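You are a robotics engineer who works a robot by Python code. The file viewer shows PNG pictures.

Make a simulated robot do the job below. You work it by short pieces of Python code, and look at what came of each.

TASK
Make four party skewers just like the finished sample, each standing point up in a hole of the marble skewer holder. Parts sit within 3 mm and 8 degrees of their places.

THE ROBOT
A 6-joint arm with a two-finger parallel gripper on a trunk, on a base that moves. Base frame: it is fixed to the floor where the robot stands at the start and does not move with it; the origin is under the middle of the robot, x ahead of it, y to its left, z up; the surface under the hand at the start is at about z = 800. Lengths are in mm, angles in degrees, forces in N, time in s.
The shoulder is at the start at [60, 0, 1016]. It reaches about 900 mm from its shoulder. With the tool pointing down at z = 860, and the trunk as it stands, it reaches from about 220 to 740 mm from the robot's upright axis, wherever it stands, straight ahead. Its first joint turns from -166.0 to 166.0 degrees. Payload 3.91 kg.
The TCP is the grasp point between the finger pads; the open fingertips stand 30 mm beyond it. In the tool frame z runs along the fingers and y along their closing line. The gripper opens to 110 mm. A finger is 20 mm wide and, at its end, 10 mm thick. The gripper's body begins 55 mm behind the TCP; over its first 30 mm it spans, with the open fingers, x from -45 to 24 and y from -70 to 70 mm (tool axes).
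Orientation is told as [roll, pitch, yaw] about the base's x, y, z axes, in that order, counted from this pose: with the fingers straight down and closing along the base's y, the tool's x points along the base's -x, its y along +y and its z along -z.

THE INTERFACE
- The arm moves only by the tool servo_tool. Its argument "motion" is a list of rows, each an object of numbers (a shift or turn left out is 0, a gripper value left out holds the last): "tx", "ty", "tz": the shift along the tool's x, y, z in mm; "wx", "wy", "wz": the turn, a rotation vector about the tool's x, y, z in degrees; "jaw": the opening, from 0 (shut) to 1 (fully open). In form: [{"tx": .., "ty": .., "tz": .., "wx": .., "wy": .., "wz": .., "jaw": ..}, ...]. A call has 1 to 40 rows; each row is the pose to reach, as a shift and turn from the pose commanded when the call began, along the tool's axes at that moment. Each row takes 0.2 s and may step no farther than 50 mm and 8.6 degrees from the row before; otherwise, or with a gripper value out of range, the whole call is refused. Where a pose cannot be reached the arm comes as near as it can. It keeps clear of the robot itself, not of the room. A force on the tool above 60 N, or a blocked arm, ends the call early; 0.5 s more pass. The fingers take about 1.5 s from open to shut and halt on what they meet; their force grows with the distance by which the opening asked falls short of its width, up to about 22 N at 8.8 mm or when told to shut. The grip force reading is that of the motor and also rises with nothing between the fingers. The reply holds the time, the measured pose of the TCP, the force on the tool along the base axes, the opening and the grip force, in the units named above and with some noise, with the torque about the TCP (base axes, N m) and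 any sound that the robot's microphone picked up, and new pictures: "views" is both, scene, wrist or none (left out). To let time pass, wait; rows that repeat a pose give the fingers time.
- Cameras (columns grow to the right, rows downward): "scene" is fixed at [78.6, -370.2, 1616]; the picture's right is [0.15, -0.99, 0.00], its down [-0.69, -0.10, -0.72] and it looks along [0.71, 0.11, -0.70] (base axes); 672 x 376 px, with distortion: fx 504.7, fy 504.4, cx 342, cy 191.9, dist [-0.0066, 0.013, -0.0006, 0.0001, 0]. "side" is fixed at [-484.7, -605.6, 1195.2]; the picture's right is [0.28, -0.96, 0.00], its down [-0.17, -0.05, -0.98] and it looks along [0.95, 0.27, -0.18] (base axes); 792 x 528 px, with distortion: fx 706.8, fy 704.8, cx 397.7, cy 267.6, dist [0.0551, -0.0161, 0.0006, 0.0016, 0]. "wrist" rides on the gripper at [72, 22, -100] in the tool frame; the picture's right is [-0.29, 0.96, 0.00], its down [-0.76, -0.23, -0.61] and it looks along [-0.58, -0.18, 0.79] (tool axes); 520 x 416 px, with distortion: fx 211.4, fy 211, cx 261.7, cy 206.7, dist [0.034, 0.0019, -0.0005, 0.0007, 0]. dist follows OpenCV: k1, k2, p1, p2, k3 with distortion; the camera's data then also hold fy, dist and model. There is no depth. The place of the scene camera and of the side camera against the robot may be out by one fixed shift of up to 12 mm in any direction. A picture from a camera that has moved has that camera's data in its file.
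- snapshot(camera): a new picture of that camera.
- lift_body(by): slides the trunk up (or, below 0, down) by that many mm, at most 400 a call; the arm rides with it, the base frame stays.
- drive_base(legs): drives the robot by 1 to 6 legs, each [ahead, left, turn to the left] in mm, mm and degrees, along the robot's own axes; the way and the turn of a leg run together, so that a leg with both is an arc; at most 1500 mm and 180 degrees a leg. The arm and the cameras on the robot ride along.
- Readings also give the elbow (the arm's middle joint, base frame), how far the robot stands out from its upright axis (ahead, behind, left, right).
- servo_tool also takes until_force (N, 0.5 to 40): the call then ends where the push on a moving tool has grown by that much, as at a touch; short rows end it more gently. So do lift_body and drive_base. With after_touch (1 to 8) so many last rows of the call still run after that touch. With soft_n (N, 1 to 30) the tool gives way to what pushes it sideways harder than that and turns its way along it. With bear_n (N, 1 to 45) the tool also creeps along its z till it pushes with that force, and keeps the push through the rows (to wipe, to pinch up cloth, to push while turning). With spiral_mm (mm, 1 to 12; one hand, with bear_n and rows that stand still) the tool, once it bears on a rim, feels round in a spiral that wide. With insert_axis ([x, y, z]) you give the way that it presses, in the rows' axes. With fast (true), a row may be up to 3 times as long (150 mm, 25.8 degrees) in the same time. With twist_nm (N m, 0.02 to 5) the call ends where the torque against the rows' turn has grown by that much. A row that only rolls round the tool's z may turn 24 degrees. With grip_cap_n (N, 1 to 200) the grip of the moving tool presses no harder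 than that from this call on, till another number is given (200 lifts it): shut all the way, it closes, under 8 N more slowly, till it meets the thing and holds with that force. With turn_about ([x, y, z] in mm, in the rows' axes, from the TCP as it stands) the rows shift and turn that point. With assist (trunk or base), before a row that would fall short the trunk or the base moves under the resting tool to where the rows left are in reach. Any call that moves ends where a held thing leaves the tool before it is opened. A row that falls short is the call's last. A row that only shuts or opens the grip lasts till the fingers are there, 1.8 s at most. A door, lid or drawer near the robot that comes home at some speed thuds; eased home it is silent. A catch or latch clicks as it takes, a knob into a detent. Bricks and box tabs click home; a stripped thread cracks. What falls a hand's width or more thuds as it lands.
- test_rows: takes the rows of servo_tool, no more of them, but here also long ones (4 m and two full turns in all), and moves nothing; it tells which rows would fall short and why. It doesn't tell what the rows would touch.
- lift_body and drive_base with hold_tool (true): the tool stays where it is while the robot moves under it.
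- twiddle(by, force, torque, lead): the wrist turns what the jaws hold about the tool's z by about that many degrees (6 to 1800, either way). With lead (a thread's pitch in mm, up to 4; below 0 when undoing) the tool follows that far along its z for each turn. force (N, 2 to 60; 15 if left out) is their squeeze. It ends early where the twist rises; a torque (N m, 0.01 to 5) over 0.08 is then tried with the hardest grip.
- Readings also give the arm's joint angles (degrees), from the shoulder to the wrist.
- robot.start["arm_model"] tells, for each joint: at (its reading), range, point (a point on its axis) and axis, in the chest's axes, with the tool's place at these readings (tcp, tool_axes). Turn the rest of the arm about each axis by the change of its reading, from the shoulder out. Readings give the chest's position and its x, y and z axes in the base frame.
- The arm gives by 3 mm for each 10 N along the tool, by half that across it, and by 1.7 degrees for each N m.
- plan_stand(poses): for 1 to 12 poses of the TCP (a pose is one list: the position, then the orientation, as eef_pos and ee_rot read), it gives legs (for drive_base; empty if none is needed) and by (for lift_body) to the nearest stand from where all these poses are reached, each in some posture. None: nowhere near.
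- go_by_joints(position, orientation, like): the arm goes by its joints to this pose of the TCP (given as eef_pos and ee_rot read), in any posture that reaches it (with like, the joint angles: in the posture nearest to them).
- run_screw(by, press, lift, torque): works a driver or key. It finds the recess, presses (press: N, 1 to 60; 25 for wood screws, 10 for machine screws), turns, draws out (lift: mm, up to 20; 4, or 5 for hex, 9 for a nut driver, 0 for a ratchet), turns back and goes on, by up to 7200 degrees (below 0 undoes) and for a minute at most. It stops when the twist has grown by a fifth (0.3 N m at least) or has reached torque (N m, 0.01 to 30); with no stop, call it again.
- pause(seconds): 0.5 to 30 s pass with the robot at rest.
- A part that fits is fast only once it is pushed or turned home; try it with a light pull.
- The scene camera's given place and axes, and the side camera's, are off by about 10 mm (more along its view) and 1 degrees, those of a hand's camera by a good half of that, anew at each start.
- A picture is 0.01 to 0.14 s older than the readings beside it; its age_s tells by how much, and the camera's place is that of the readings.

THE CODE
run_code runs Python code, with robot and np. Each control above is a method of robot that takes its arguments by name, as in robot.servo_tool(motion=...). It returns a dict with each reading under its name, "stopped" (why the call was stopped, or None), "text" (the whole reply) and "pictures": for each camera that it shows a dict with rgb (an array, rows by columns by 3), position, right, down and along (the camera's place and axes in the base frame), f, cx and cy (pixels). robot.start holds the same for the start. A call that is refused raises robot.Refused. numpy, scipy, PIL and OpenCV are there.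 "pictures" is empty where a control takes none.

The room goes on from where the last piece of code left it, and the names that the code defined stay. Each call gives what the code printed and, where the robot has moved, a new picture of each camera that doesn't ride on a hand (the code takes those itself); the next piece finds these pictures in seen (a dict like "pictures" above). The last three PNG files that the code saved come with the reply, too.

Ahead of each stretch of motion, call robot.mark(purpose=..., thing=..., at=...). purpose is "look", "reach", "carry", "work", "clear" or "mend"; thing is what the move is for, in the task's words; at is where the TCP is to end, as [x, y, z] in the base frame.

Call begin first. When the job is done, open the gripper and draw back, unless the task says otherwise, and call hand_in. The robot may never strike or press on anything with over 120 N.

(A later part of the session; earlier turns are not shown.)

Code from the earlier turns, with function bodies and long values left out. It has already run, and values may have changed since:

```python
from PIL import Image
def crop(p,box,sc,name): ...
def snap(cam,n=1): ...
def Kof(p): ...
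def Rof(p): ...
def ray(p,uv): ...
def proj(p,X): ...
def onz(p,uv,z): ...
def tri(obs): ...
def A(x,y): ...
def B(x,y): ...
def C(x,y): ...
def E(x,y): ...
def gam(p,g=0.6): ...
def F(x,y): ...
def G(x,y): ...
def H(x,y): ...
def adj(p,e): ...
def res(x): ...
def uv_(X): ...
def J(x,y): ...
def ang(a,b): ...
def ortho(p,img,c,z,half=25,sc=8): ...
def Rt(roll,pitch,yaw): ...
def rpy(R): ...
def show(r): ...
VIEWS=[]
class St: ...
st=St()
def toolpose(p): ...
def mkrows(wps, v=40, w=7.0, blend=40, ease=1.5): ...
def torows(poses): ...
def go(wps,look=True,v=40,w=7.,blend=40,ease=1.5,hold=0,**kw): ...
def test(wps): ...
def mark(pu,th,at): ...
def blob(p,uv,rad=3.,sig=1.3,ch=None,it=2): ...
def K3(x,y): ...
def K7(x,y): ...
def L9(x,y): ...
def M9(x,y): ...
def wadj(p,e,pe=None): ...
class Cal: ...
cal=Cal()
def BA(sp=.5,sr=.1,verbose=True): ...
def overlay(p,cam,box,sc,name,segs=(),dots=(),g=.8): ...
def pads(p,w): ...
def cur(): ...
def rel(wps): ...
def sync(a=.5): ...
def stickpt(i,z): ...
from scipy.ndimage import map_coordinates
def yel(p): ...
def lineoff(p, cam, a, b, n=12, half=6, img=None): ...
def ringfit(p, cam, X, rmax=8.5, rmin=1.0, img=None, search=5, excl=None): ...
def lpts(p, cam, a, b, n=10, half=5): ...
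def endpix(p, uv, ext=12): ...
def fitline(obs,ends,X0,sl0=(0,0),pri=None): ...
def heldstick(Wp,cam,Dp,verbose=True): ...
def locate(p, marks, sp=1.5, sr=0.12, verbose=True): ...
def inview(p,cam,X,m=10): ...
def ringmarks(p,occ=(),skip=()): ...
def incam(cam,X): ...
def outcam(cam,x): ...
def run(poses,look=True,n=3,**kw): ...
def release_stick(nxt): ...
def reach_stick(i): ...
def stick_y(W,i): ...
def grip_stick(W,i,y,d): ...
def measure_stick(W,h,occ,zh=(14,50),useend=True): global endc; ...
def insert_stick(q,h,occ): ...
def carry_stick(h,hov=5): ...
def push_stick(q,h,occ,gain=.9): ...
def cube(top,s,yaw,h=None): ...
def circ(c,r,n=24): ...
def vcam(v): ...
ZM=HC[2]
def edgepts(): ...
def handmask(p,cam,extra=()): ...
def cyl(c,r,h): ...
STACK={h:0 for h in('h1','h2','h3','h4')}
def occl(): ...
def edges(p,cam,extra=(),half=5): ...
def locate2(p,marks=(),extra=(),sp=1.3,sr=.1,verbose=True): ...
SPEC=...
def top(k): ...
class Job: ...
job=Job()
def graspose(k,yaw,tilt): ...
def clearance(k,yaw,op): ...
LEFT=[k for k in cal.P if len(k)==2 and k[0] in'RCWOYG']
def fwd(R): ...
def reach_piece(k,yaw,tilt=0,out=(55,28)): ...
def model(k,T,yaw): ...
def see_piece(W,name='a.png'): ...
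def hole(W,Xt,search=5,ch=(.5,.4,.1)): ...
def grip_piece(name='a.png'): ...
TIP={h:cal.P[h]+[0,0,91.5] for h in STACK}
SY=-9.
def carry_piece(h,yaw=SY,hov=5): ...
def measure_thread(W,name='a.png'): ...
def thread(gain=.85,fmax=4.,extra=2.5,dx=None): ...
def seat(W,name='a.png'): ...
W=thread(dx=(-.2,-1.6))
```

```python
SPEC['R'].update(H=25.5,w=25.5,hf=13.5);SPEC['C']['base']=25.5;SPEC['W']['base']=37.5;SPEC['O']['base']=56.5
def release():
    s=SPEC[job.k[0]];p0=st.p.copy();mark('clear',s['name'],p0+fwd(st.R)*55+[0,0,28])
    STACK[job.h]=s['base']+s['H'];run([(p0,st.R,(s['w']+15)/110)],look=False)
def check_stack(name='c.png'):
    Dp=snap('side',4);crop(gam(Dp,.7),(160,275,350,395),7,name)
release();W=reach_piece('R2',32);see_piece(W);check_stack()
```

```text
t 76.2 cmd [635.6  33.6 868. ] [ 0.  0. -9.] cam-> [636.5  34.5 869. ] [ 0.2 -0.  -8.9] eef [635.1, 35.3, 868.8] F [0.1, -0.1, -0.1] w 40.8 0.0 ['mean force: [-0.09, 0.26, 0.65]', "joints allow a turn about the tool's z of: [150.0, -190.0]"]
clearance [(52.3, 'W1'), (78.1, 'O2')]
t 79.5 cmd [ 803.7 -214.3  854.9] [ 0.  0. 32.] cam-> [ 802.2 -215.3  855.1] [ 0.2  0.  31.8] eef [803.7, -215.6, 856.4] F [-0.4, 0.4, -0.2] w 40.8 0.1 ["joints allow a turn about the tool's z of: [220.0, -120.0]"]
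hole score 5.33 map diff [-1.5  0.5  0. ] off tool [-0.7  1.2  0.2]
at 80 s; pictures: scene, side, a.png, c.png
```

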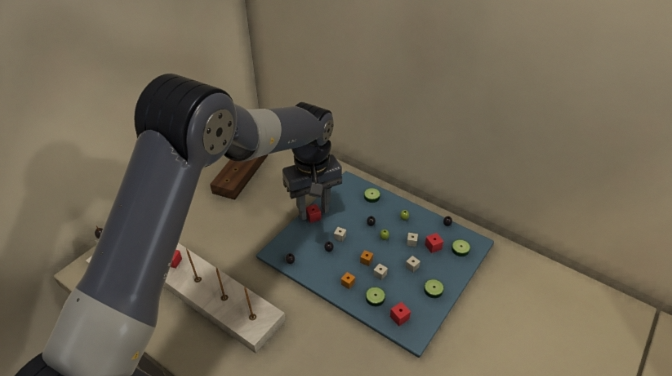

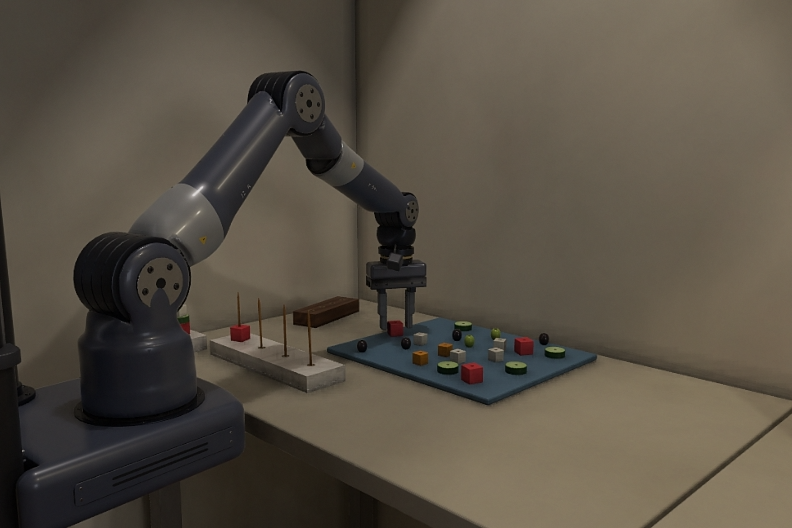

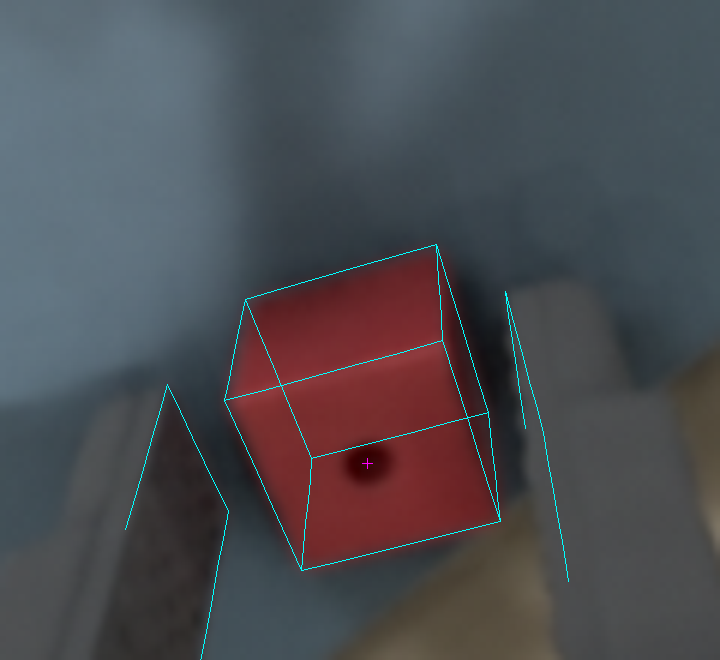

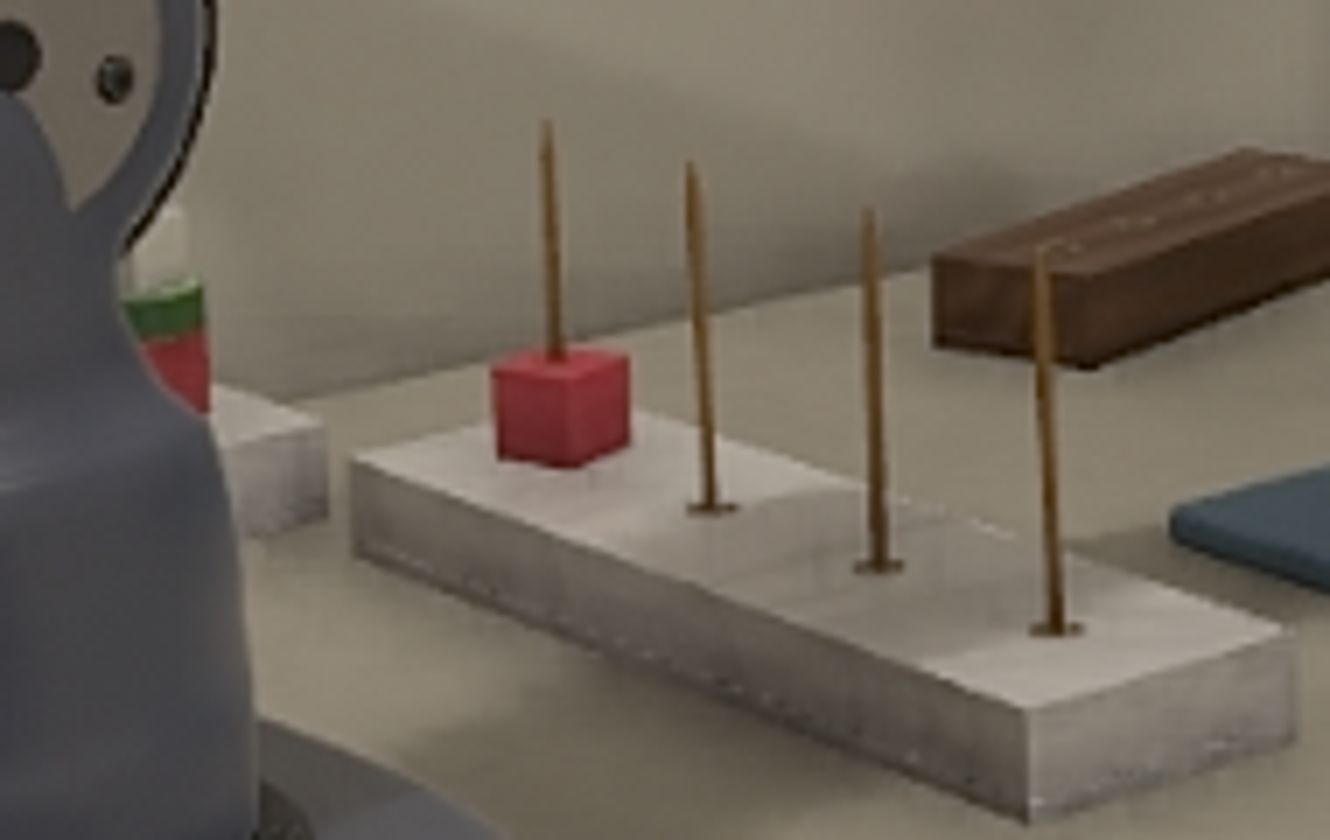

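```python
def pre_tip(h,Wv,cam=None):
    cam=cam or locate2(Wv,verbose=False);Dp=snap('side',6);b=cal.P[h];sl=(TIP[h]-b)/91.5;z0=STACK[h];obs=[]
    m=handmask(Wv,cam)
    zs=[z for z in np.arange(z0+12,83,2.) if (lambda u:12<u[0]<508 and 12<u[1]<400 and not m[int(u[1]),int(u[0])])(proj(cam,b+sl*z))]
    for p,cm,za,zb in ([(Wv,cam,zs[0],zs[-1])] if len(zs)>4 else [])+[(Dp,cal.D,z0+8,82)]:
        uv,off=lineoff(p,cm,b+sl*za,b+sl*zb,10,8 if p is Wv else 4,img=yel(p) if p is Wv else -p['f32'][...,2]);print(int(za),int(zb),off.round(1).tolist())
        if np.std(off-np.polyval(np.polyfit(range(10),off,1),range(10)))<.4: obs.append((cm,uv,.25))
    if not obs: return
    q,f=fitline(obs,[],b,pri=lambda q:np.r_[(q[:2]-b[:2])/.15,(q[2]-b[2])*10,q[3:]/.02]);TIP[h]=q[:3]+91.5*np.r_[q[3:],1];print('pre tip',h,(TIP[h]-b).round(2).tolist())
Whov=[v for v in VIEWS if toolpose(v)[0][2]>960 and toolpose(v)[0][0]<640 and toolpose(v)[0][1]>0][-1]
pre_tip('h2',Whov)
grip_piece('b.png');W=carry_piece('h2');measure_thread(W);Whov=W
```

```text
12 82 [0.1, 0.0, -0.1, -0.2, -0.3, -0.5, -0.6, -0.7, -0.9, -1.1]
8 82 [-0.5, -0.5, -0.6, -0.7, -0.9, -1.0, -1.0, -1.1, -1.3, -1.4]
pre tip h2 [-0.29, 3.02, 91.5]
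t 80.8 cmd [ 803.2 -213.5  854.7] [ 0.  0. 32.] cam-> [ 801.5 -212.1  855.9] [ 0.1 -0.1 31.8] eef [801.1, -211.5, 856.9] F [-0.6, 0.4, 0.4] w 25.6 9.1 ["joints allow a turn about the tool's z of: [220.0, -120.0]"]
held top (tool) [-0.59, -0.09, 19.04] hole dia 5.3
t 84.3 cmd [601.4 -23.  968.4] [ 0.  0. -9.] cam-> [602.9 -23.3 969.1] [-0.1  0.1 -8.9] eef [600.9, -23.1, 968.8] F [0.1, 0.4, -0.4] w 25.6 8.4 ["joints allow a turn about the tool's z of: [160.0, -180.0]"]
hole moved [-0.24, 0.17, -0.0] dia 5.4
locate [-0.28, 0.02, -0.85, 0.04, -0.0, -0.08] n {'f': 47, 'b': 24, 'l': 22, 'r': 16} mad px 0.06
14 57 [-0.0, -0.1, -0.2, -0.2, -0.2, -0.1, -0.1, -0.1, -0.1, -0.1]
8 82 [-0.3, -0.3, -0.2, -0.1, -0.1, -0.1, 0.0, 0.0, -0.0, 0.1]
18 78 [-0.4, -0.3, -0.2, -0.1, -0.1, -0.1, -0.1, -0.0, 0.1, 0.2]
tip-hole [-0.16, 3.11, 91.5] piece bottom-tip [1.19, -0.29, 4.87] lean [0.18, 0.14]
at 84 s; pictures: scene, side, b.png, a.png
```

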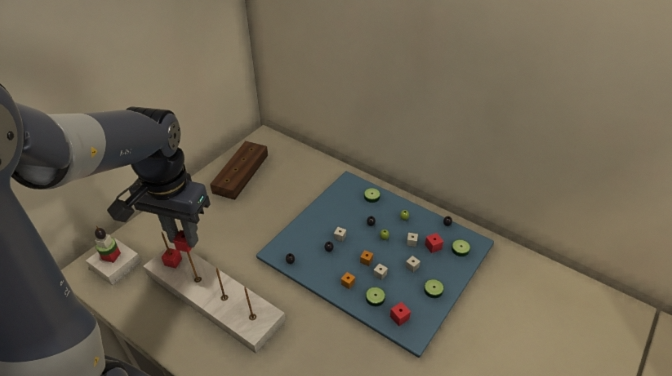

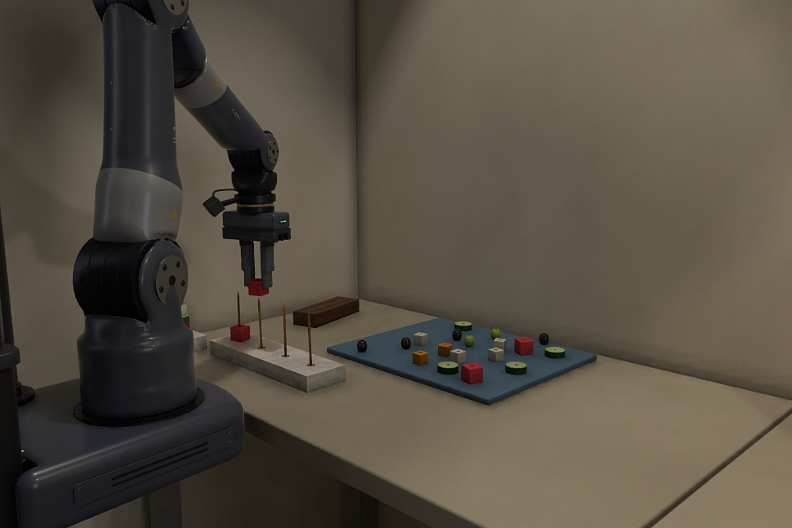

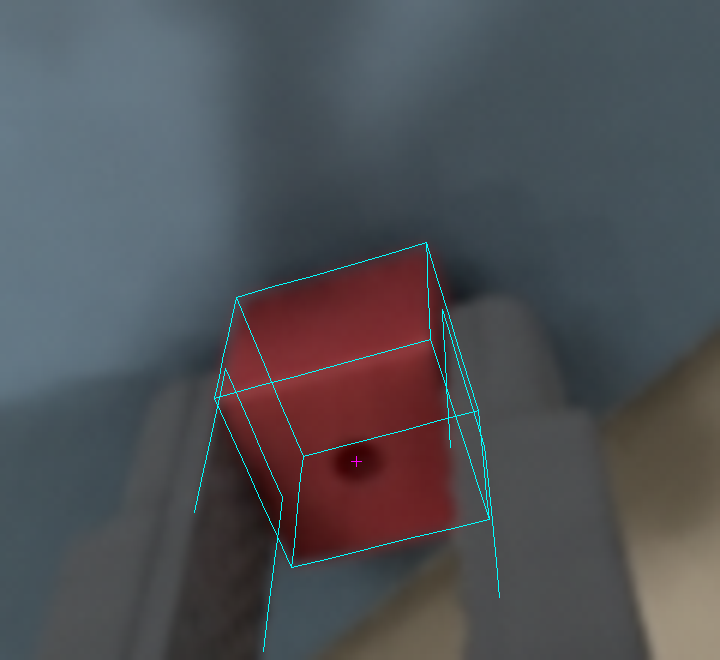

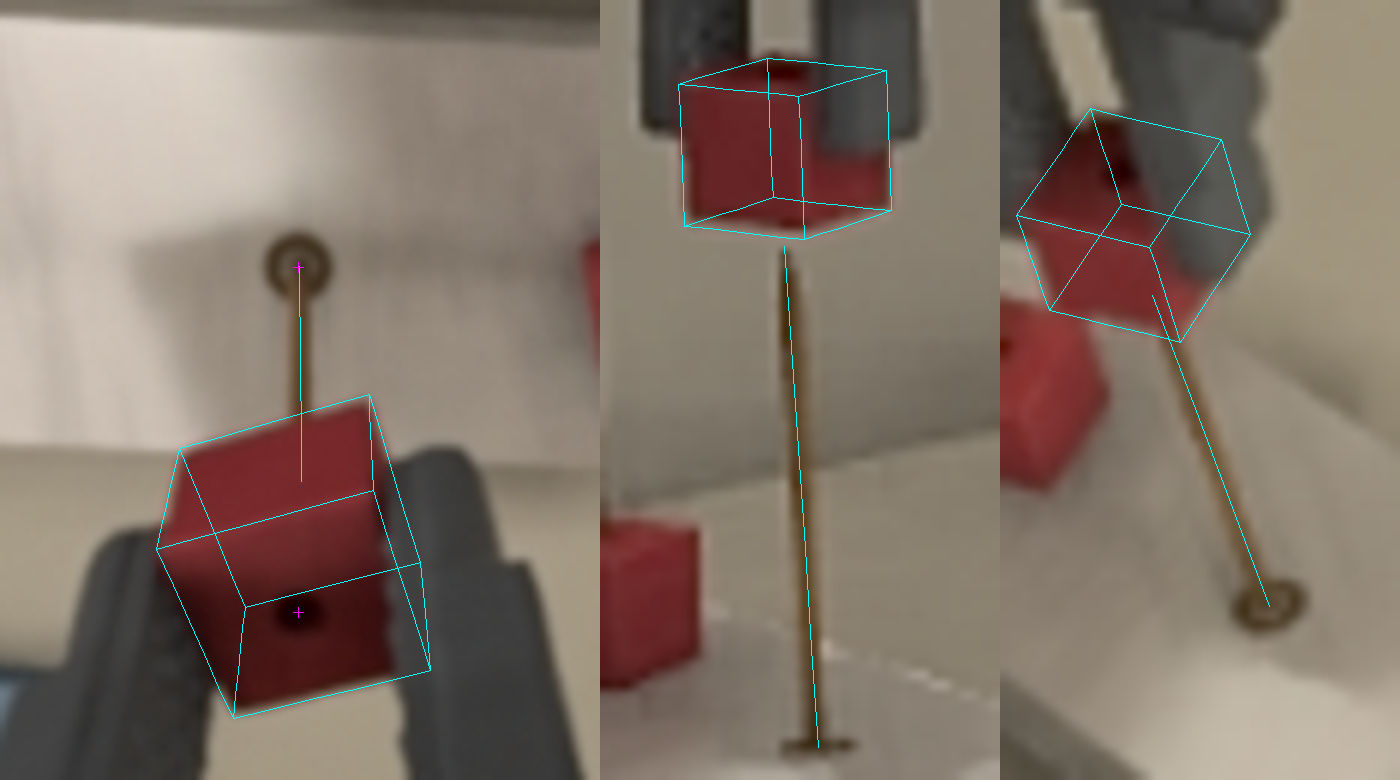

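```python
def thread(gain=.8,fmax=4.,extra=2.,dx=None):
    s=SPEC[job.k[0]];h=job.h;p0=st.p.copy();e=job.err;c=-e[:2]*gain if dx is None else np.array(dx)
    gap=e[2];run_=91.5-s['base'];lean=(cal.P[h]-TIP[h])[:2]
    zs=[gap*.3,gap*.7,gap+2]+list(np.linspace(gap+6,gap+run_-4,max(2,int(run_/9))))+[gap+run_-1,gap+run_+extra*.4,gap+run_+extra]
    ps=[(p0+np.r_[c*(.75 if i==0 else 1)+lean*np.clip((z-gap-6)/(run_-12),0,1),-z],st.R,0.) for i,z in enumerate(zs)]
    W=run(ps,until_force=fmax,grip_cap_n=10);return seat(W)
W=thread()
if job.gap[2]<1.0:
    release();W=reach_piece('R3',-58);see_piece(W,'b.png');check_stack()
```

```text
t 89.5 cmd [600.6 -25.9 870. ] [ 0.  0. -9.] cam-> [599.3 -26.4 872.2] [-0.1  0.  -9.1] eef [600.2, -23.9, 872.4] F [-0.7, -0.1, 1.4] w 25.6 8.7 ["joints allow a turn about the tool's z of: [160.0, -180.0]", "stopped in row 16: the force on the tool changed by as much as was asked; the commanded pose now lies on the row's line, as far along as the tool got"]
locate [1.82, 0.09, -0.45, -0.01, -0.01, 0.05] n {'f': 44, 'b': 19, 'l': 15, 'r': 7} mad px 0.06
piece bottom - seat [-0.33, -0.19, -0.11]
t 90.0 cmd [600.6 -25.9 871.8] [ 0.  0. -9.] cam-> [598.8 -26.  871.7] [-0.2  0.1 -9.1] eef [599.7, -23.5, 871.9] F [0.2, -0.2, -0.6] w 40.7 0.1 ['mean force: [0.27, -0.14, 0.36]', "joints allow a turn about the tool's z of: [160.0, -180.0]"]
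clearance [(10.7, 'W2'), (18.8, 'C2')]
t 94.3 cmd [ 752.9 -471.9  855. ] [  0.   0. -58.] cam-> [ 752.4 -473.3  854.6] [ -0.    0.1 -58.1] eef [752.6, -472.4, 854.8] F [0.1, 0.2, 0.7] w 40.7 0.0 ["joints allow a turn about the tool's z of: [150.0, -180.0]"]
hole score 5.72 map diff [ 0.6 -0.2  0. ] off tool [ 0.4  1.5 -0.3]
at 94 s; pictures: scene, side, a.png, b.png, c.png
```

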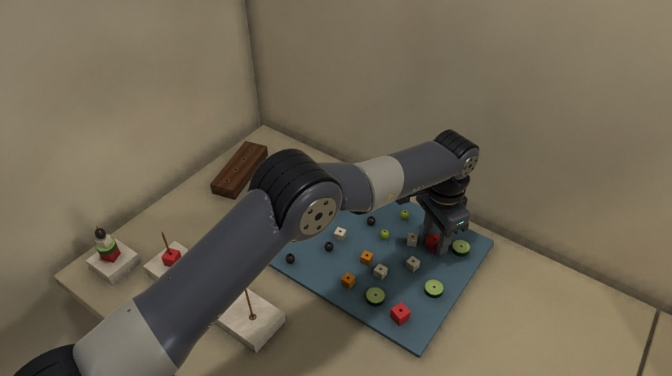

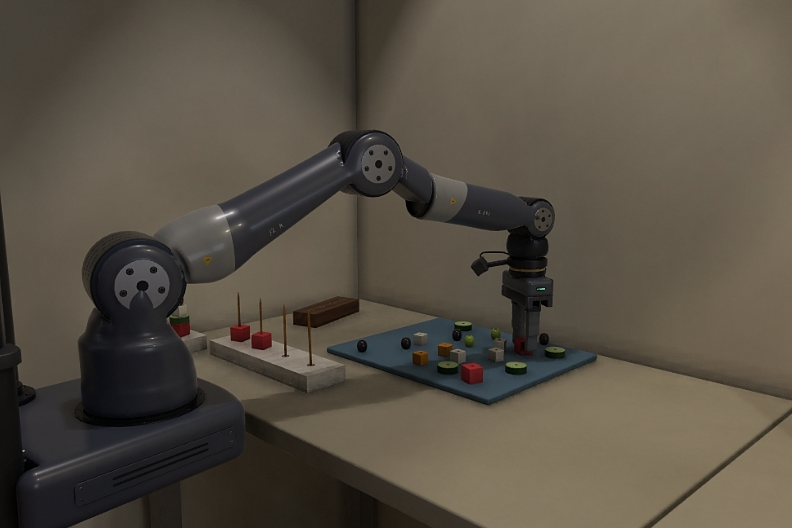

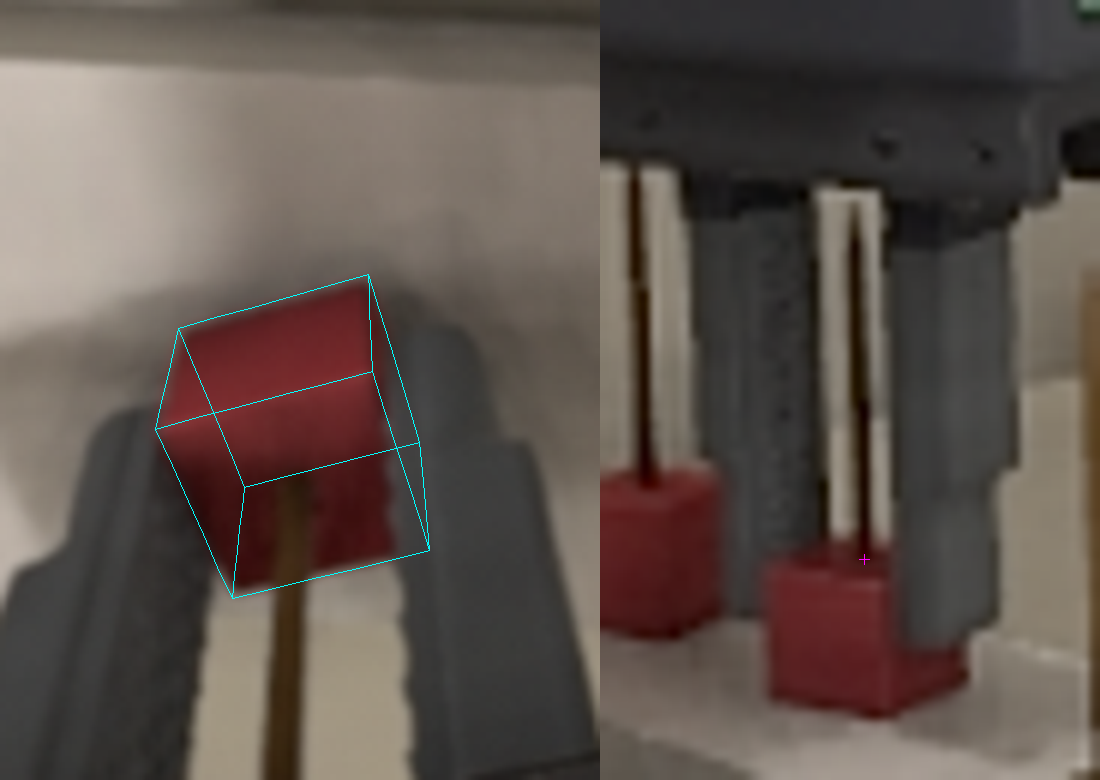

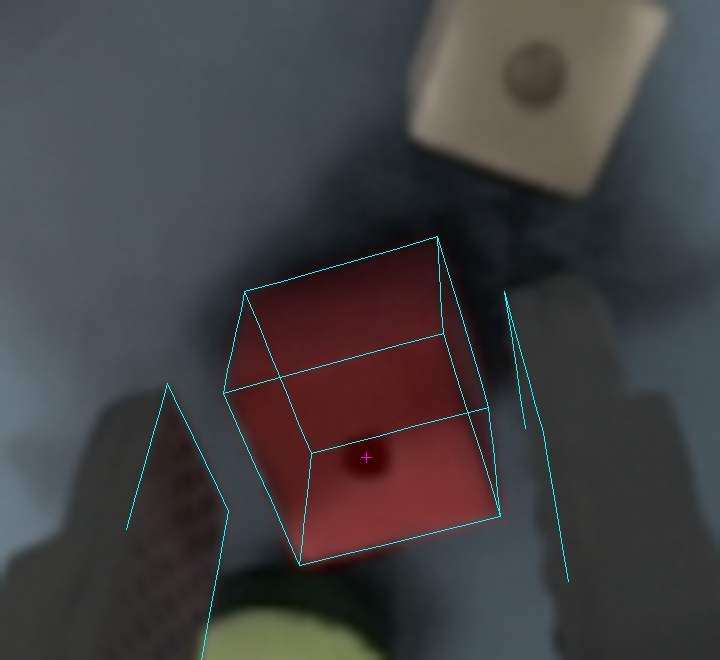

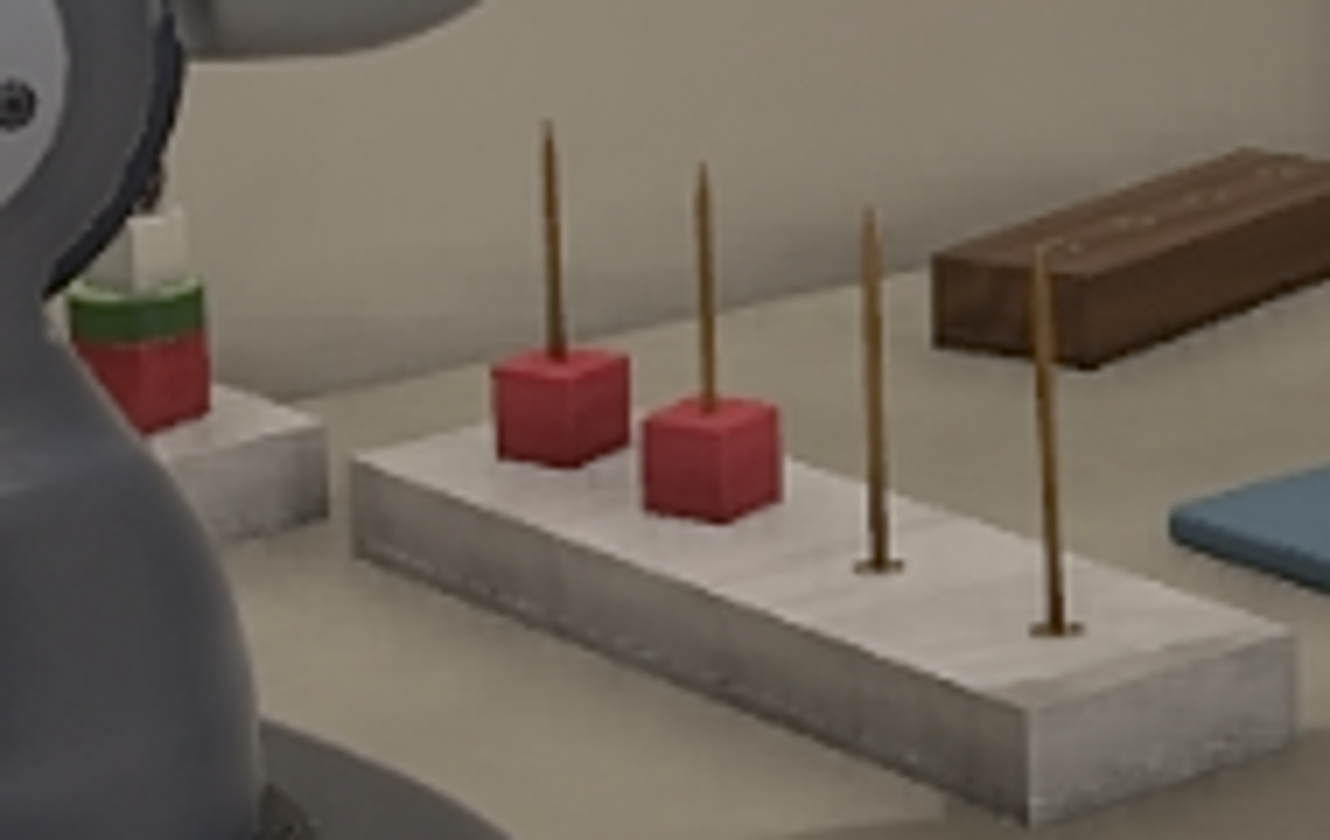

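```python
pre_tip('h3',Whov)
grip_piece('b.png');W=carry_piece('h3');measure_thread(W);Whov=W
```

```text
12 82 [-0.1, -0.0, -0.1, -0.1, -0.1, -0.1, -0.1, -0.1, -0.2, -0.3]
8 82 [0.2, 0.0, 0.2, 0.2, 0.2, 0.2, 0.3, 0.2, 0.2, 0.1]
pre tip h3 [0.3, -0.36, 91.5]
t 96.0 cmd [ 753.9 -471.2  855.3] [  0.   0. -58.] cam-> [ 752.3 -472.8  855.7] [  0.3   0.1 -58.1] eef [753.0, -471.6, 855.8] F [0.4, -1.0, -0.1] w 25.5 8.2 ["joints allow a turn about the tool's z of: [150.0, -180.0]"]
held top (tool) [-0.18, -0.11, 18.75] hole dia 6.1
t 100.0 cmd [569.2 -88.  968. ] [ 0.  0. -9.] cam-> [569.  -87.8 968.5] [-0.2  0.2 -9.1] eef [569.2, -87.0, 968.7] F [-0.9, 0.4, -0.1] w 25.5 8.6 ["joints allow a turn about the tool's z of: [170.0, -160.0]"]
hole moved [0.59, 0.04, 0.0] dia 5.5
locate [0.71, 0.24, -0.0, 0.03, -0.01, -0.01] n {'f': 47, 'b': 24, 'l': 11, 'r': 22} mad px 0.06
14 57 [0.0, 0.1, 0.1, 0.1, 0.0, 0.0, -0.0, -0.1, -0.1, -0.0]
8 82 [0.2, -0.0, 0.1, 0.1, 0.1, 0.0, 0.1, -0.0, -0.1, -0.1]
18 78 [-0.0, 0.0, 0.0, 0.0, 0.0, 0.0, 0.0, -0.0, -0.1, 0.0]
tip-hole [0.36, -0.29, 91.5] piece bottom-tip [-0.16, 0.37, 5.44] lean [0.1, 0.47]
at 100 s; pictures: scene, side, b.png, a.png
```

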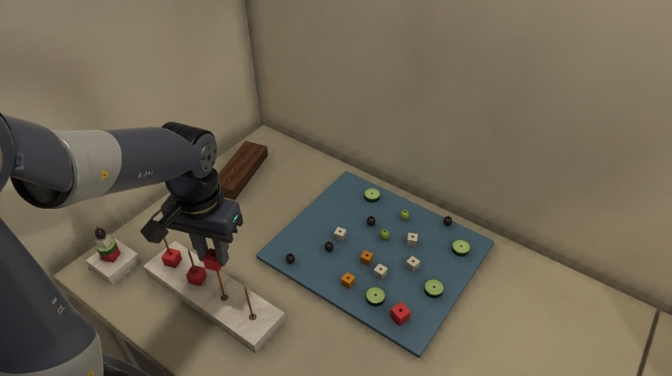

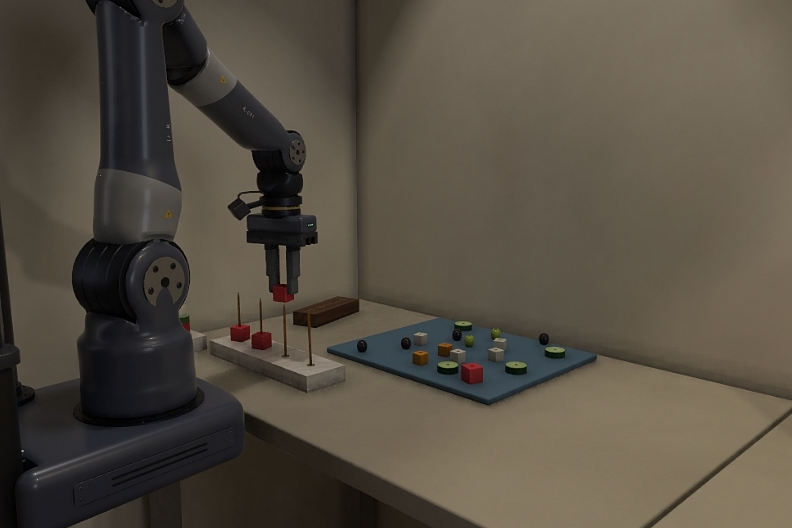

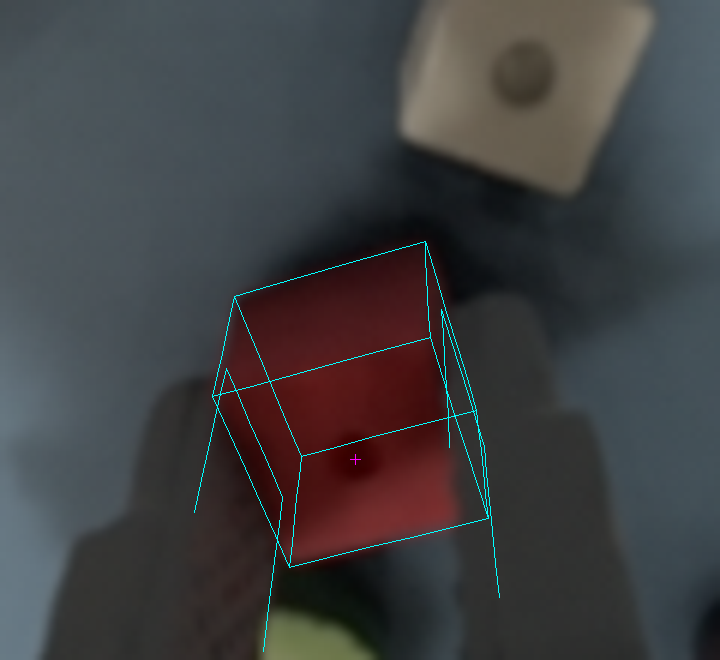

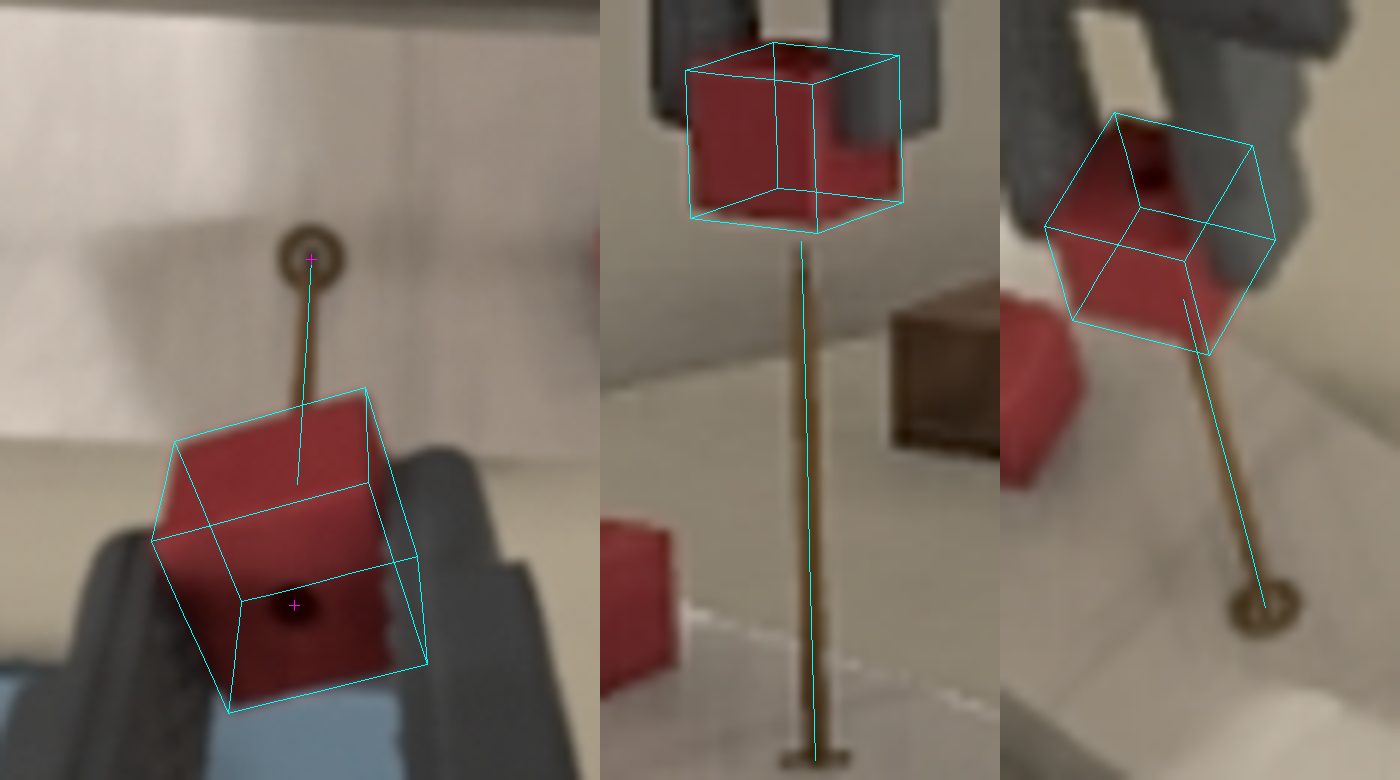

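```python
W=thread()
if job.gap[2]<1.0:
    release();W=reach_piece('R4',-42,out=(62,28));see_piece(W,'b.png');check_stack()
```

```text
t 105.2 cmd [568.9 -88.  869.1] [ 0.  0. -9.] cam-> [570.  -86.3 871.5] [-0.2  0.1 -9.2] eef [569.9, -86.3, 870.5] F [0.1, -0.4, 1.1] w 25.5 7.7 ["joints allow a turn about the tool's z of: [170.0, -160.0]", "stopped in row 16: the force on the tool changed by as much as was asked; the commanded pose now lies on the row's line, as far along as the tool got"]
locate [1.13, -0.76, -0.2, 0.0, 0.01, 0.08] n {'f': 46, 'b': 9, 'l': 7, 'r': 22} mad px 0.07
piece bottom - seat [1.67, 0.5, -0.22]
t 105.8 cmd [568.9 -88.  871.3] [ 0.  0. -9.] cam-> [569.6 -86.2 871.2] [-0.3  0.1 -9.2] eef [569.4, -86.1, 870.1] F [-0.1, -0.2, 0.0] w 40.2 0.0 ['mean force: [0.22, -0.18, 0.4]', "joints allow a turn about the tool's z of: [170.0, -160.0]"]
clearance [(7.2, 'C4'), (52.0, 'W4')]
t 109.7 cmd [ 576.9 -410.1  854.9] [  0.   0. -42.] cam-> [ 575.  -410.1  854.7] [ -0.2  -0.1 -42. ] eef [575.6, -408.2, 853.6] F [-0.1, 0.4, -0.4] w 40.2 0.2 ["joints allow a turn about the tool's z of: [180.0, -160.0]"]
hole score 6.12 map diff [-1.5 -0.6  0. ] off tool [-0.6 -0.2 -0.2]
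at 110 s; pictures: scene, side, a.png, b.png, c.png
```

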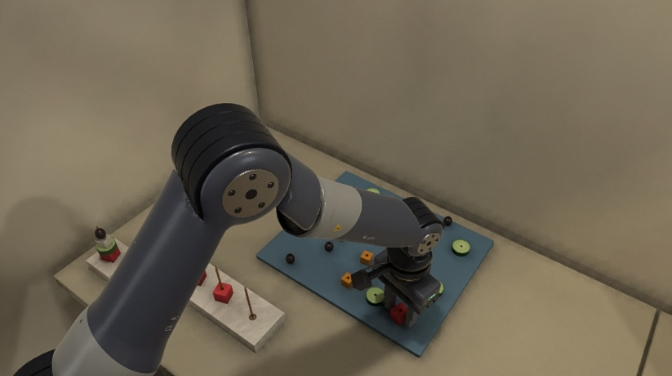

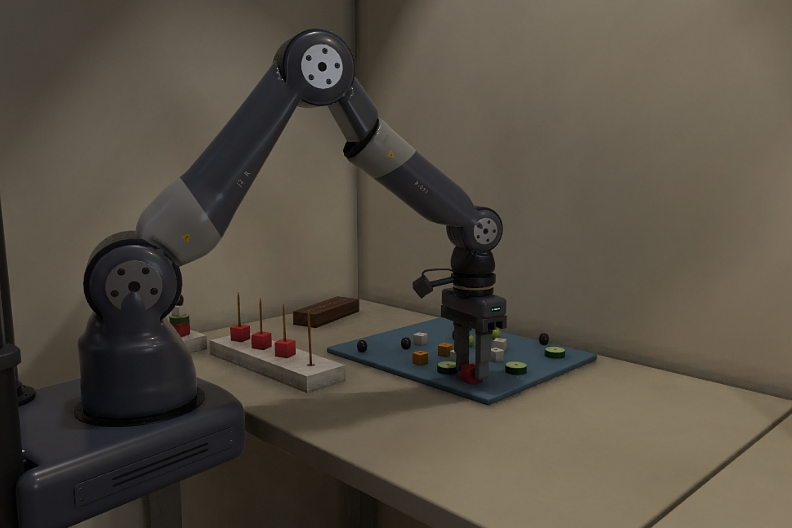

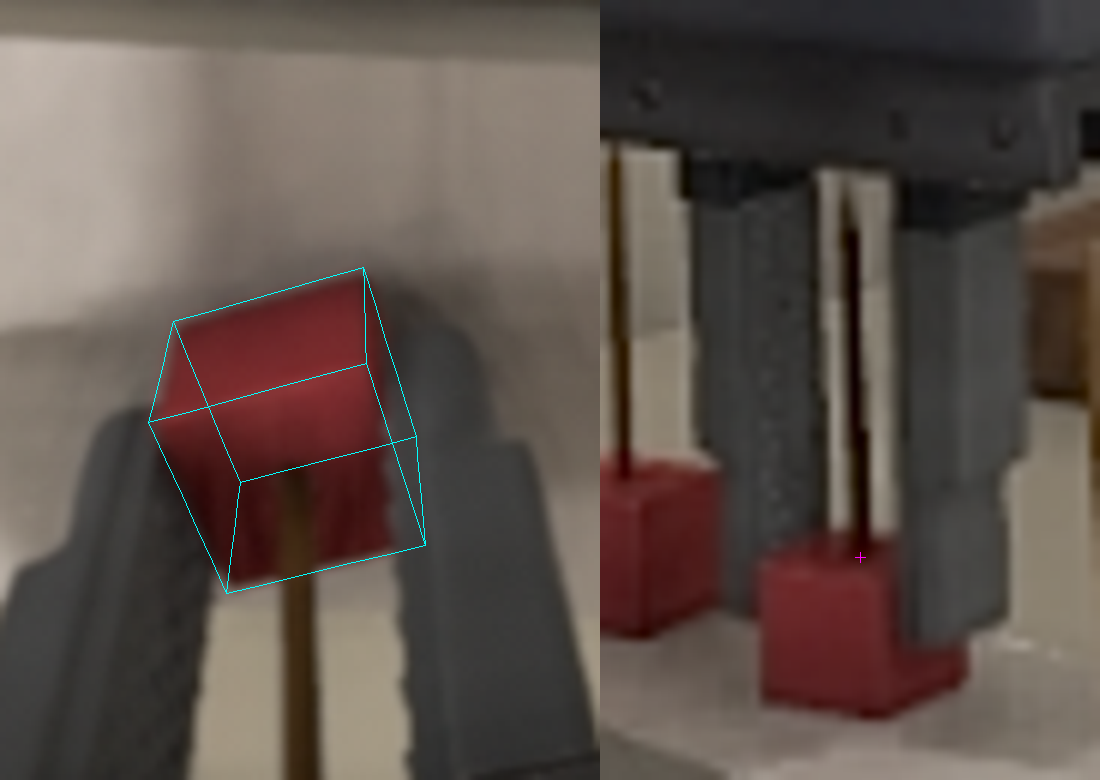

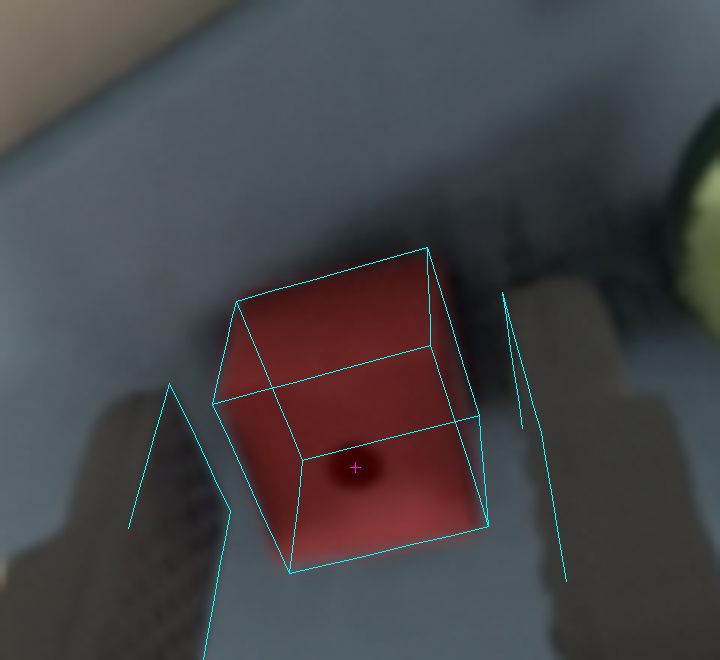

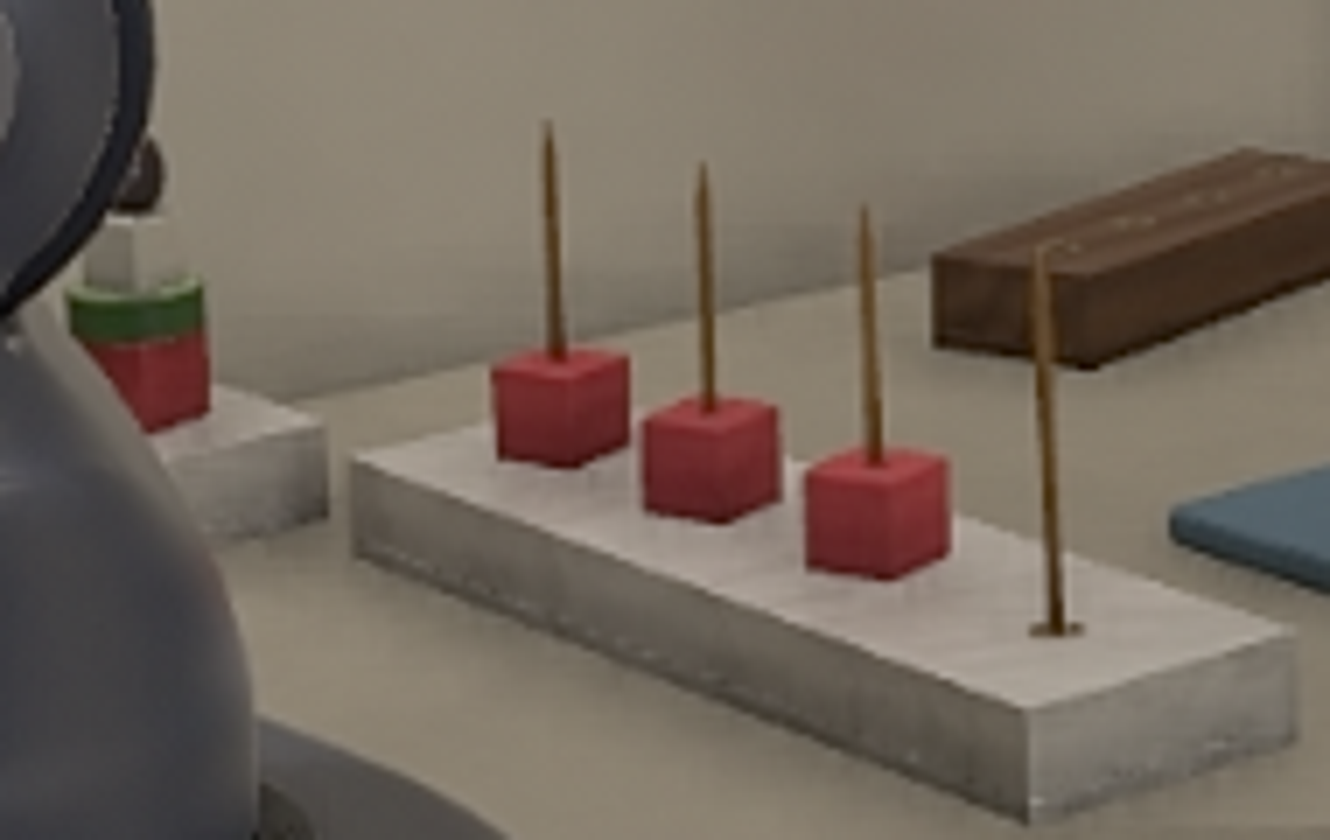

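```python
pre_tip('h4',Whov)
grip_piece('b.png');W=carry_piece('h4');measure_thread(W);Whov=W
```

```text
12 82 [-0.7, -0.9, -1.1, -1.3, -1.4, -1.7, -1.9, -2.1, -2.4, -2.6]
8 82 [-0.1, -0.2, -0.4, -0.5, -0.5, -0.8, -1.0, 4.0, -3.4, 0.9]
pre tip h4 [2.2, 0.64, 91.5]
t 111.0 cmd [ 576.8 -410.3  855.2] [  0.   0. -42.] cam-> [ 576.2 -410.8  854.5] [ -0.1   0.1 -42.1] eef [576.9, -409.4, 855.6] F [-0.4, -0.5, 1.3] w 25.9 9.0 ["joints allow a turn about the tool's z of: [180.0, -160.0]"]
held top (tool) [-1.17, 0.2, 17.54] hole dia 6.1
t 114.6 cmd [ 536.7 -148.8  966.8] [ 0.  0. -9.] cam-> [ 536.9 -148.1  965.8] [ 0.1  0.1 -9.1] eef [537.1, -146.7, 965.2] F [0.4, -0.8, -0.3] w 25.9 8.9 ["joints allow a turn about the tool's z of: [190.0, -150.0]"]
hole moved [0.28, -0.03, 0.0] dia 5.4
locate [0.27, -0.2, -0.23, -0.02, 0.02, 0.06] n {'f': 47, 'b': 20, 'l': 8, 'r': 17} mad px 0.07
14 57 [-0.4, -0.7, -0.8, -0.9, -0.9, -1.0, -1.1, -1.2, -1.3, -1.5]
8 82 [-0.1, -0.3, -0.5, -0.6, -0.6, -0.9, -1.1, 4.0, -3.2, -0.9]
18 78 [-0.4, -0.4, -0.6, -0.7, -0.8, -0.9, -1.0, -1.1, -1.2, -0.2]
tip-hole [1.98, 3.2, 91.5] piece bottom-tip [0.41, -1.93, 3.84] lean [-0.01, -0.23]
at 115 s; pictures: scene, side, b.png, a.png
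```

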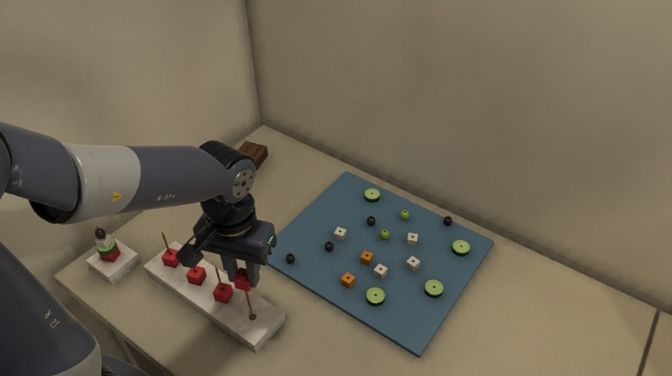

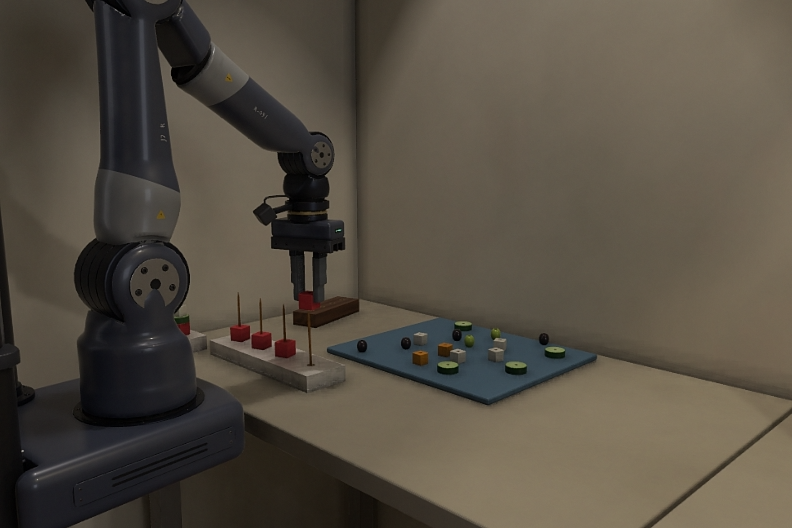

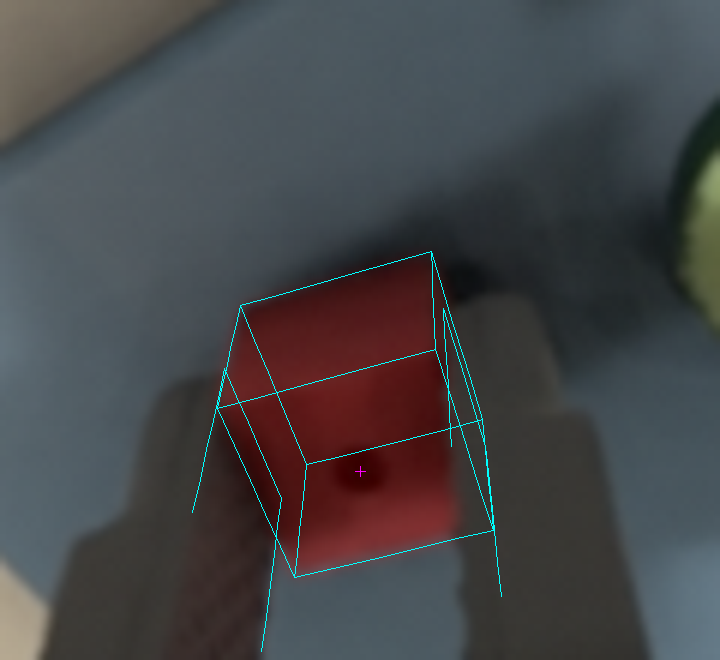

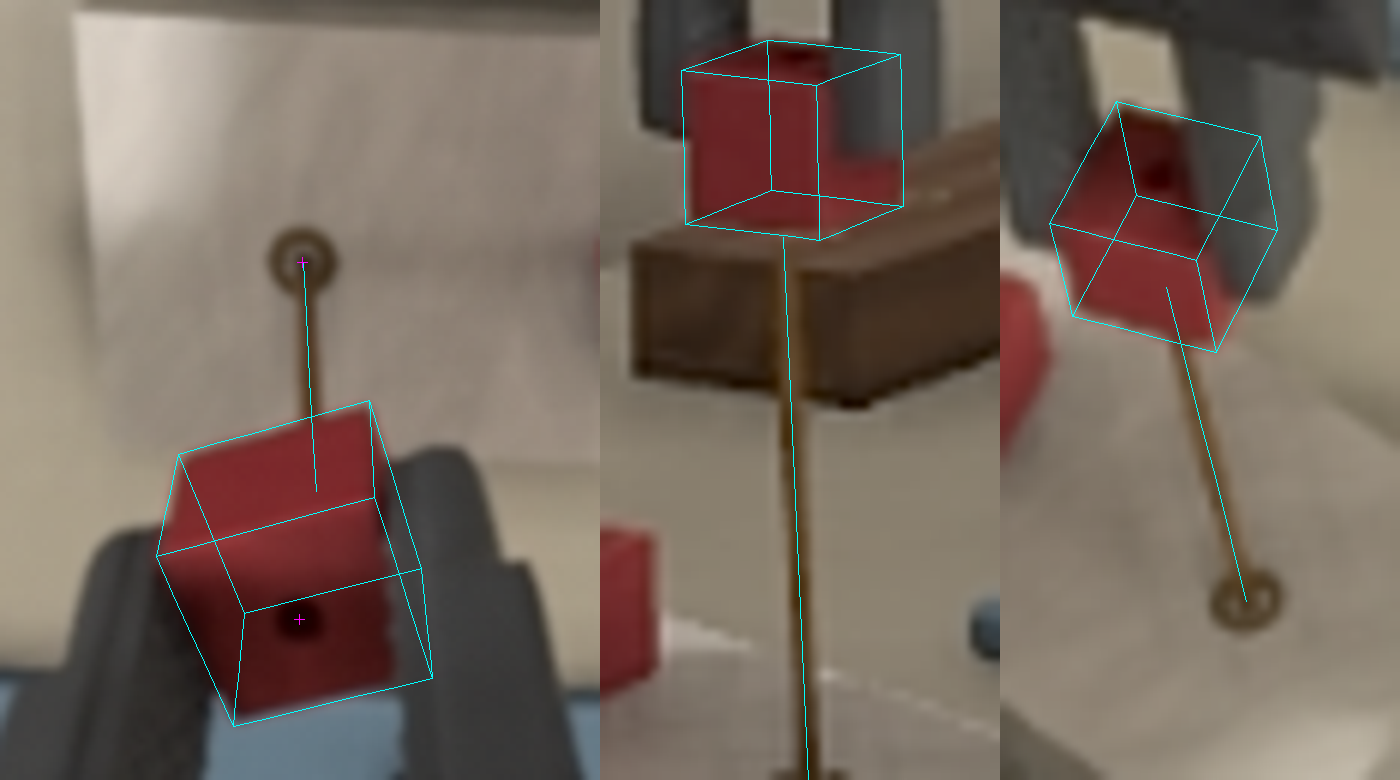

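```python
W=thread(gain=.9)
for k in('C4','C3','C2','C1'):
    print(k,[(y,clearance(k,y,51)[0][0]) for y in range(-60,21,10)])
```

```text
t 120.7 cmd [ 534.3 -150.2  869.4] [ 0.  0. -9.] cam-> [ 535.  -150.2  871.6] [-0.   0.1 -9.1] eef [534.1, -150.1, 870.5] F [0.2, -0.1, 2.2] w 25.9 8.6 ["joints allow a turn about the tool's z of: [190.0, -150.0]", "stopped in row 16: the force on the tool changed by as much as was asked; the commanded pose now lies on the row's line, as far along as the tool got"]
locate [0.44, 0.14, -0.77, 0.0, 0.01, 0.01] n {'f': 34, 'b': 5, 'l': 0, 'r': 15} mad px 0.08
piece bottom - seat [0.63, -0.55, 0.56]
C4 [(-60, 9.5), (-50, 8.2), (-40, 6.5), (-30, 7.6), (-20, 7.4), (-10, 6.6), (0, 9.0), (10, 14.0), (20, 20.4)]
C3 [(-60, 11.3), (-50, 12.1), (-40, 11.1), (-30, 11.5), (-20, 14.9), (-10, 20.3), (0, 26.8), (10, 33.2), (20, 37.9)]
C2 [(-60, 22.8), (-50, 22.9), (-40, 25.6), (-30, 30.4), (-20, 36.5), (-10, 43.2), (0, 46.2), (10, 45.1), (20, 46.0)]
C1 [(-60, 36.2), (-50, 40.0), (-40, 45.2), (-30, 44.6), (-20, 44.1), (-10, 45.8), (0, 49.3), (10, 54.4), (20, 60.5)]
at 121 s; pictures: scene, side, a.png
```

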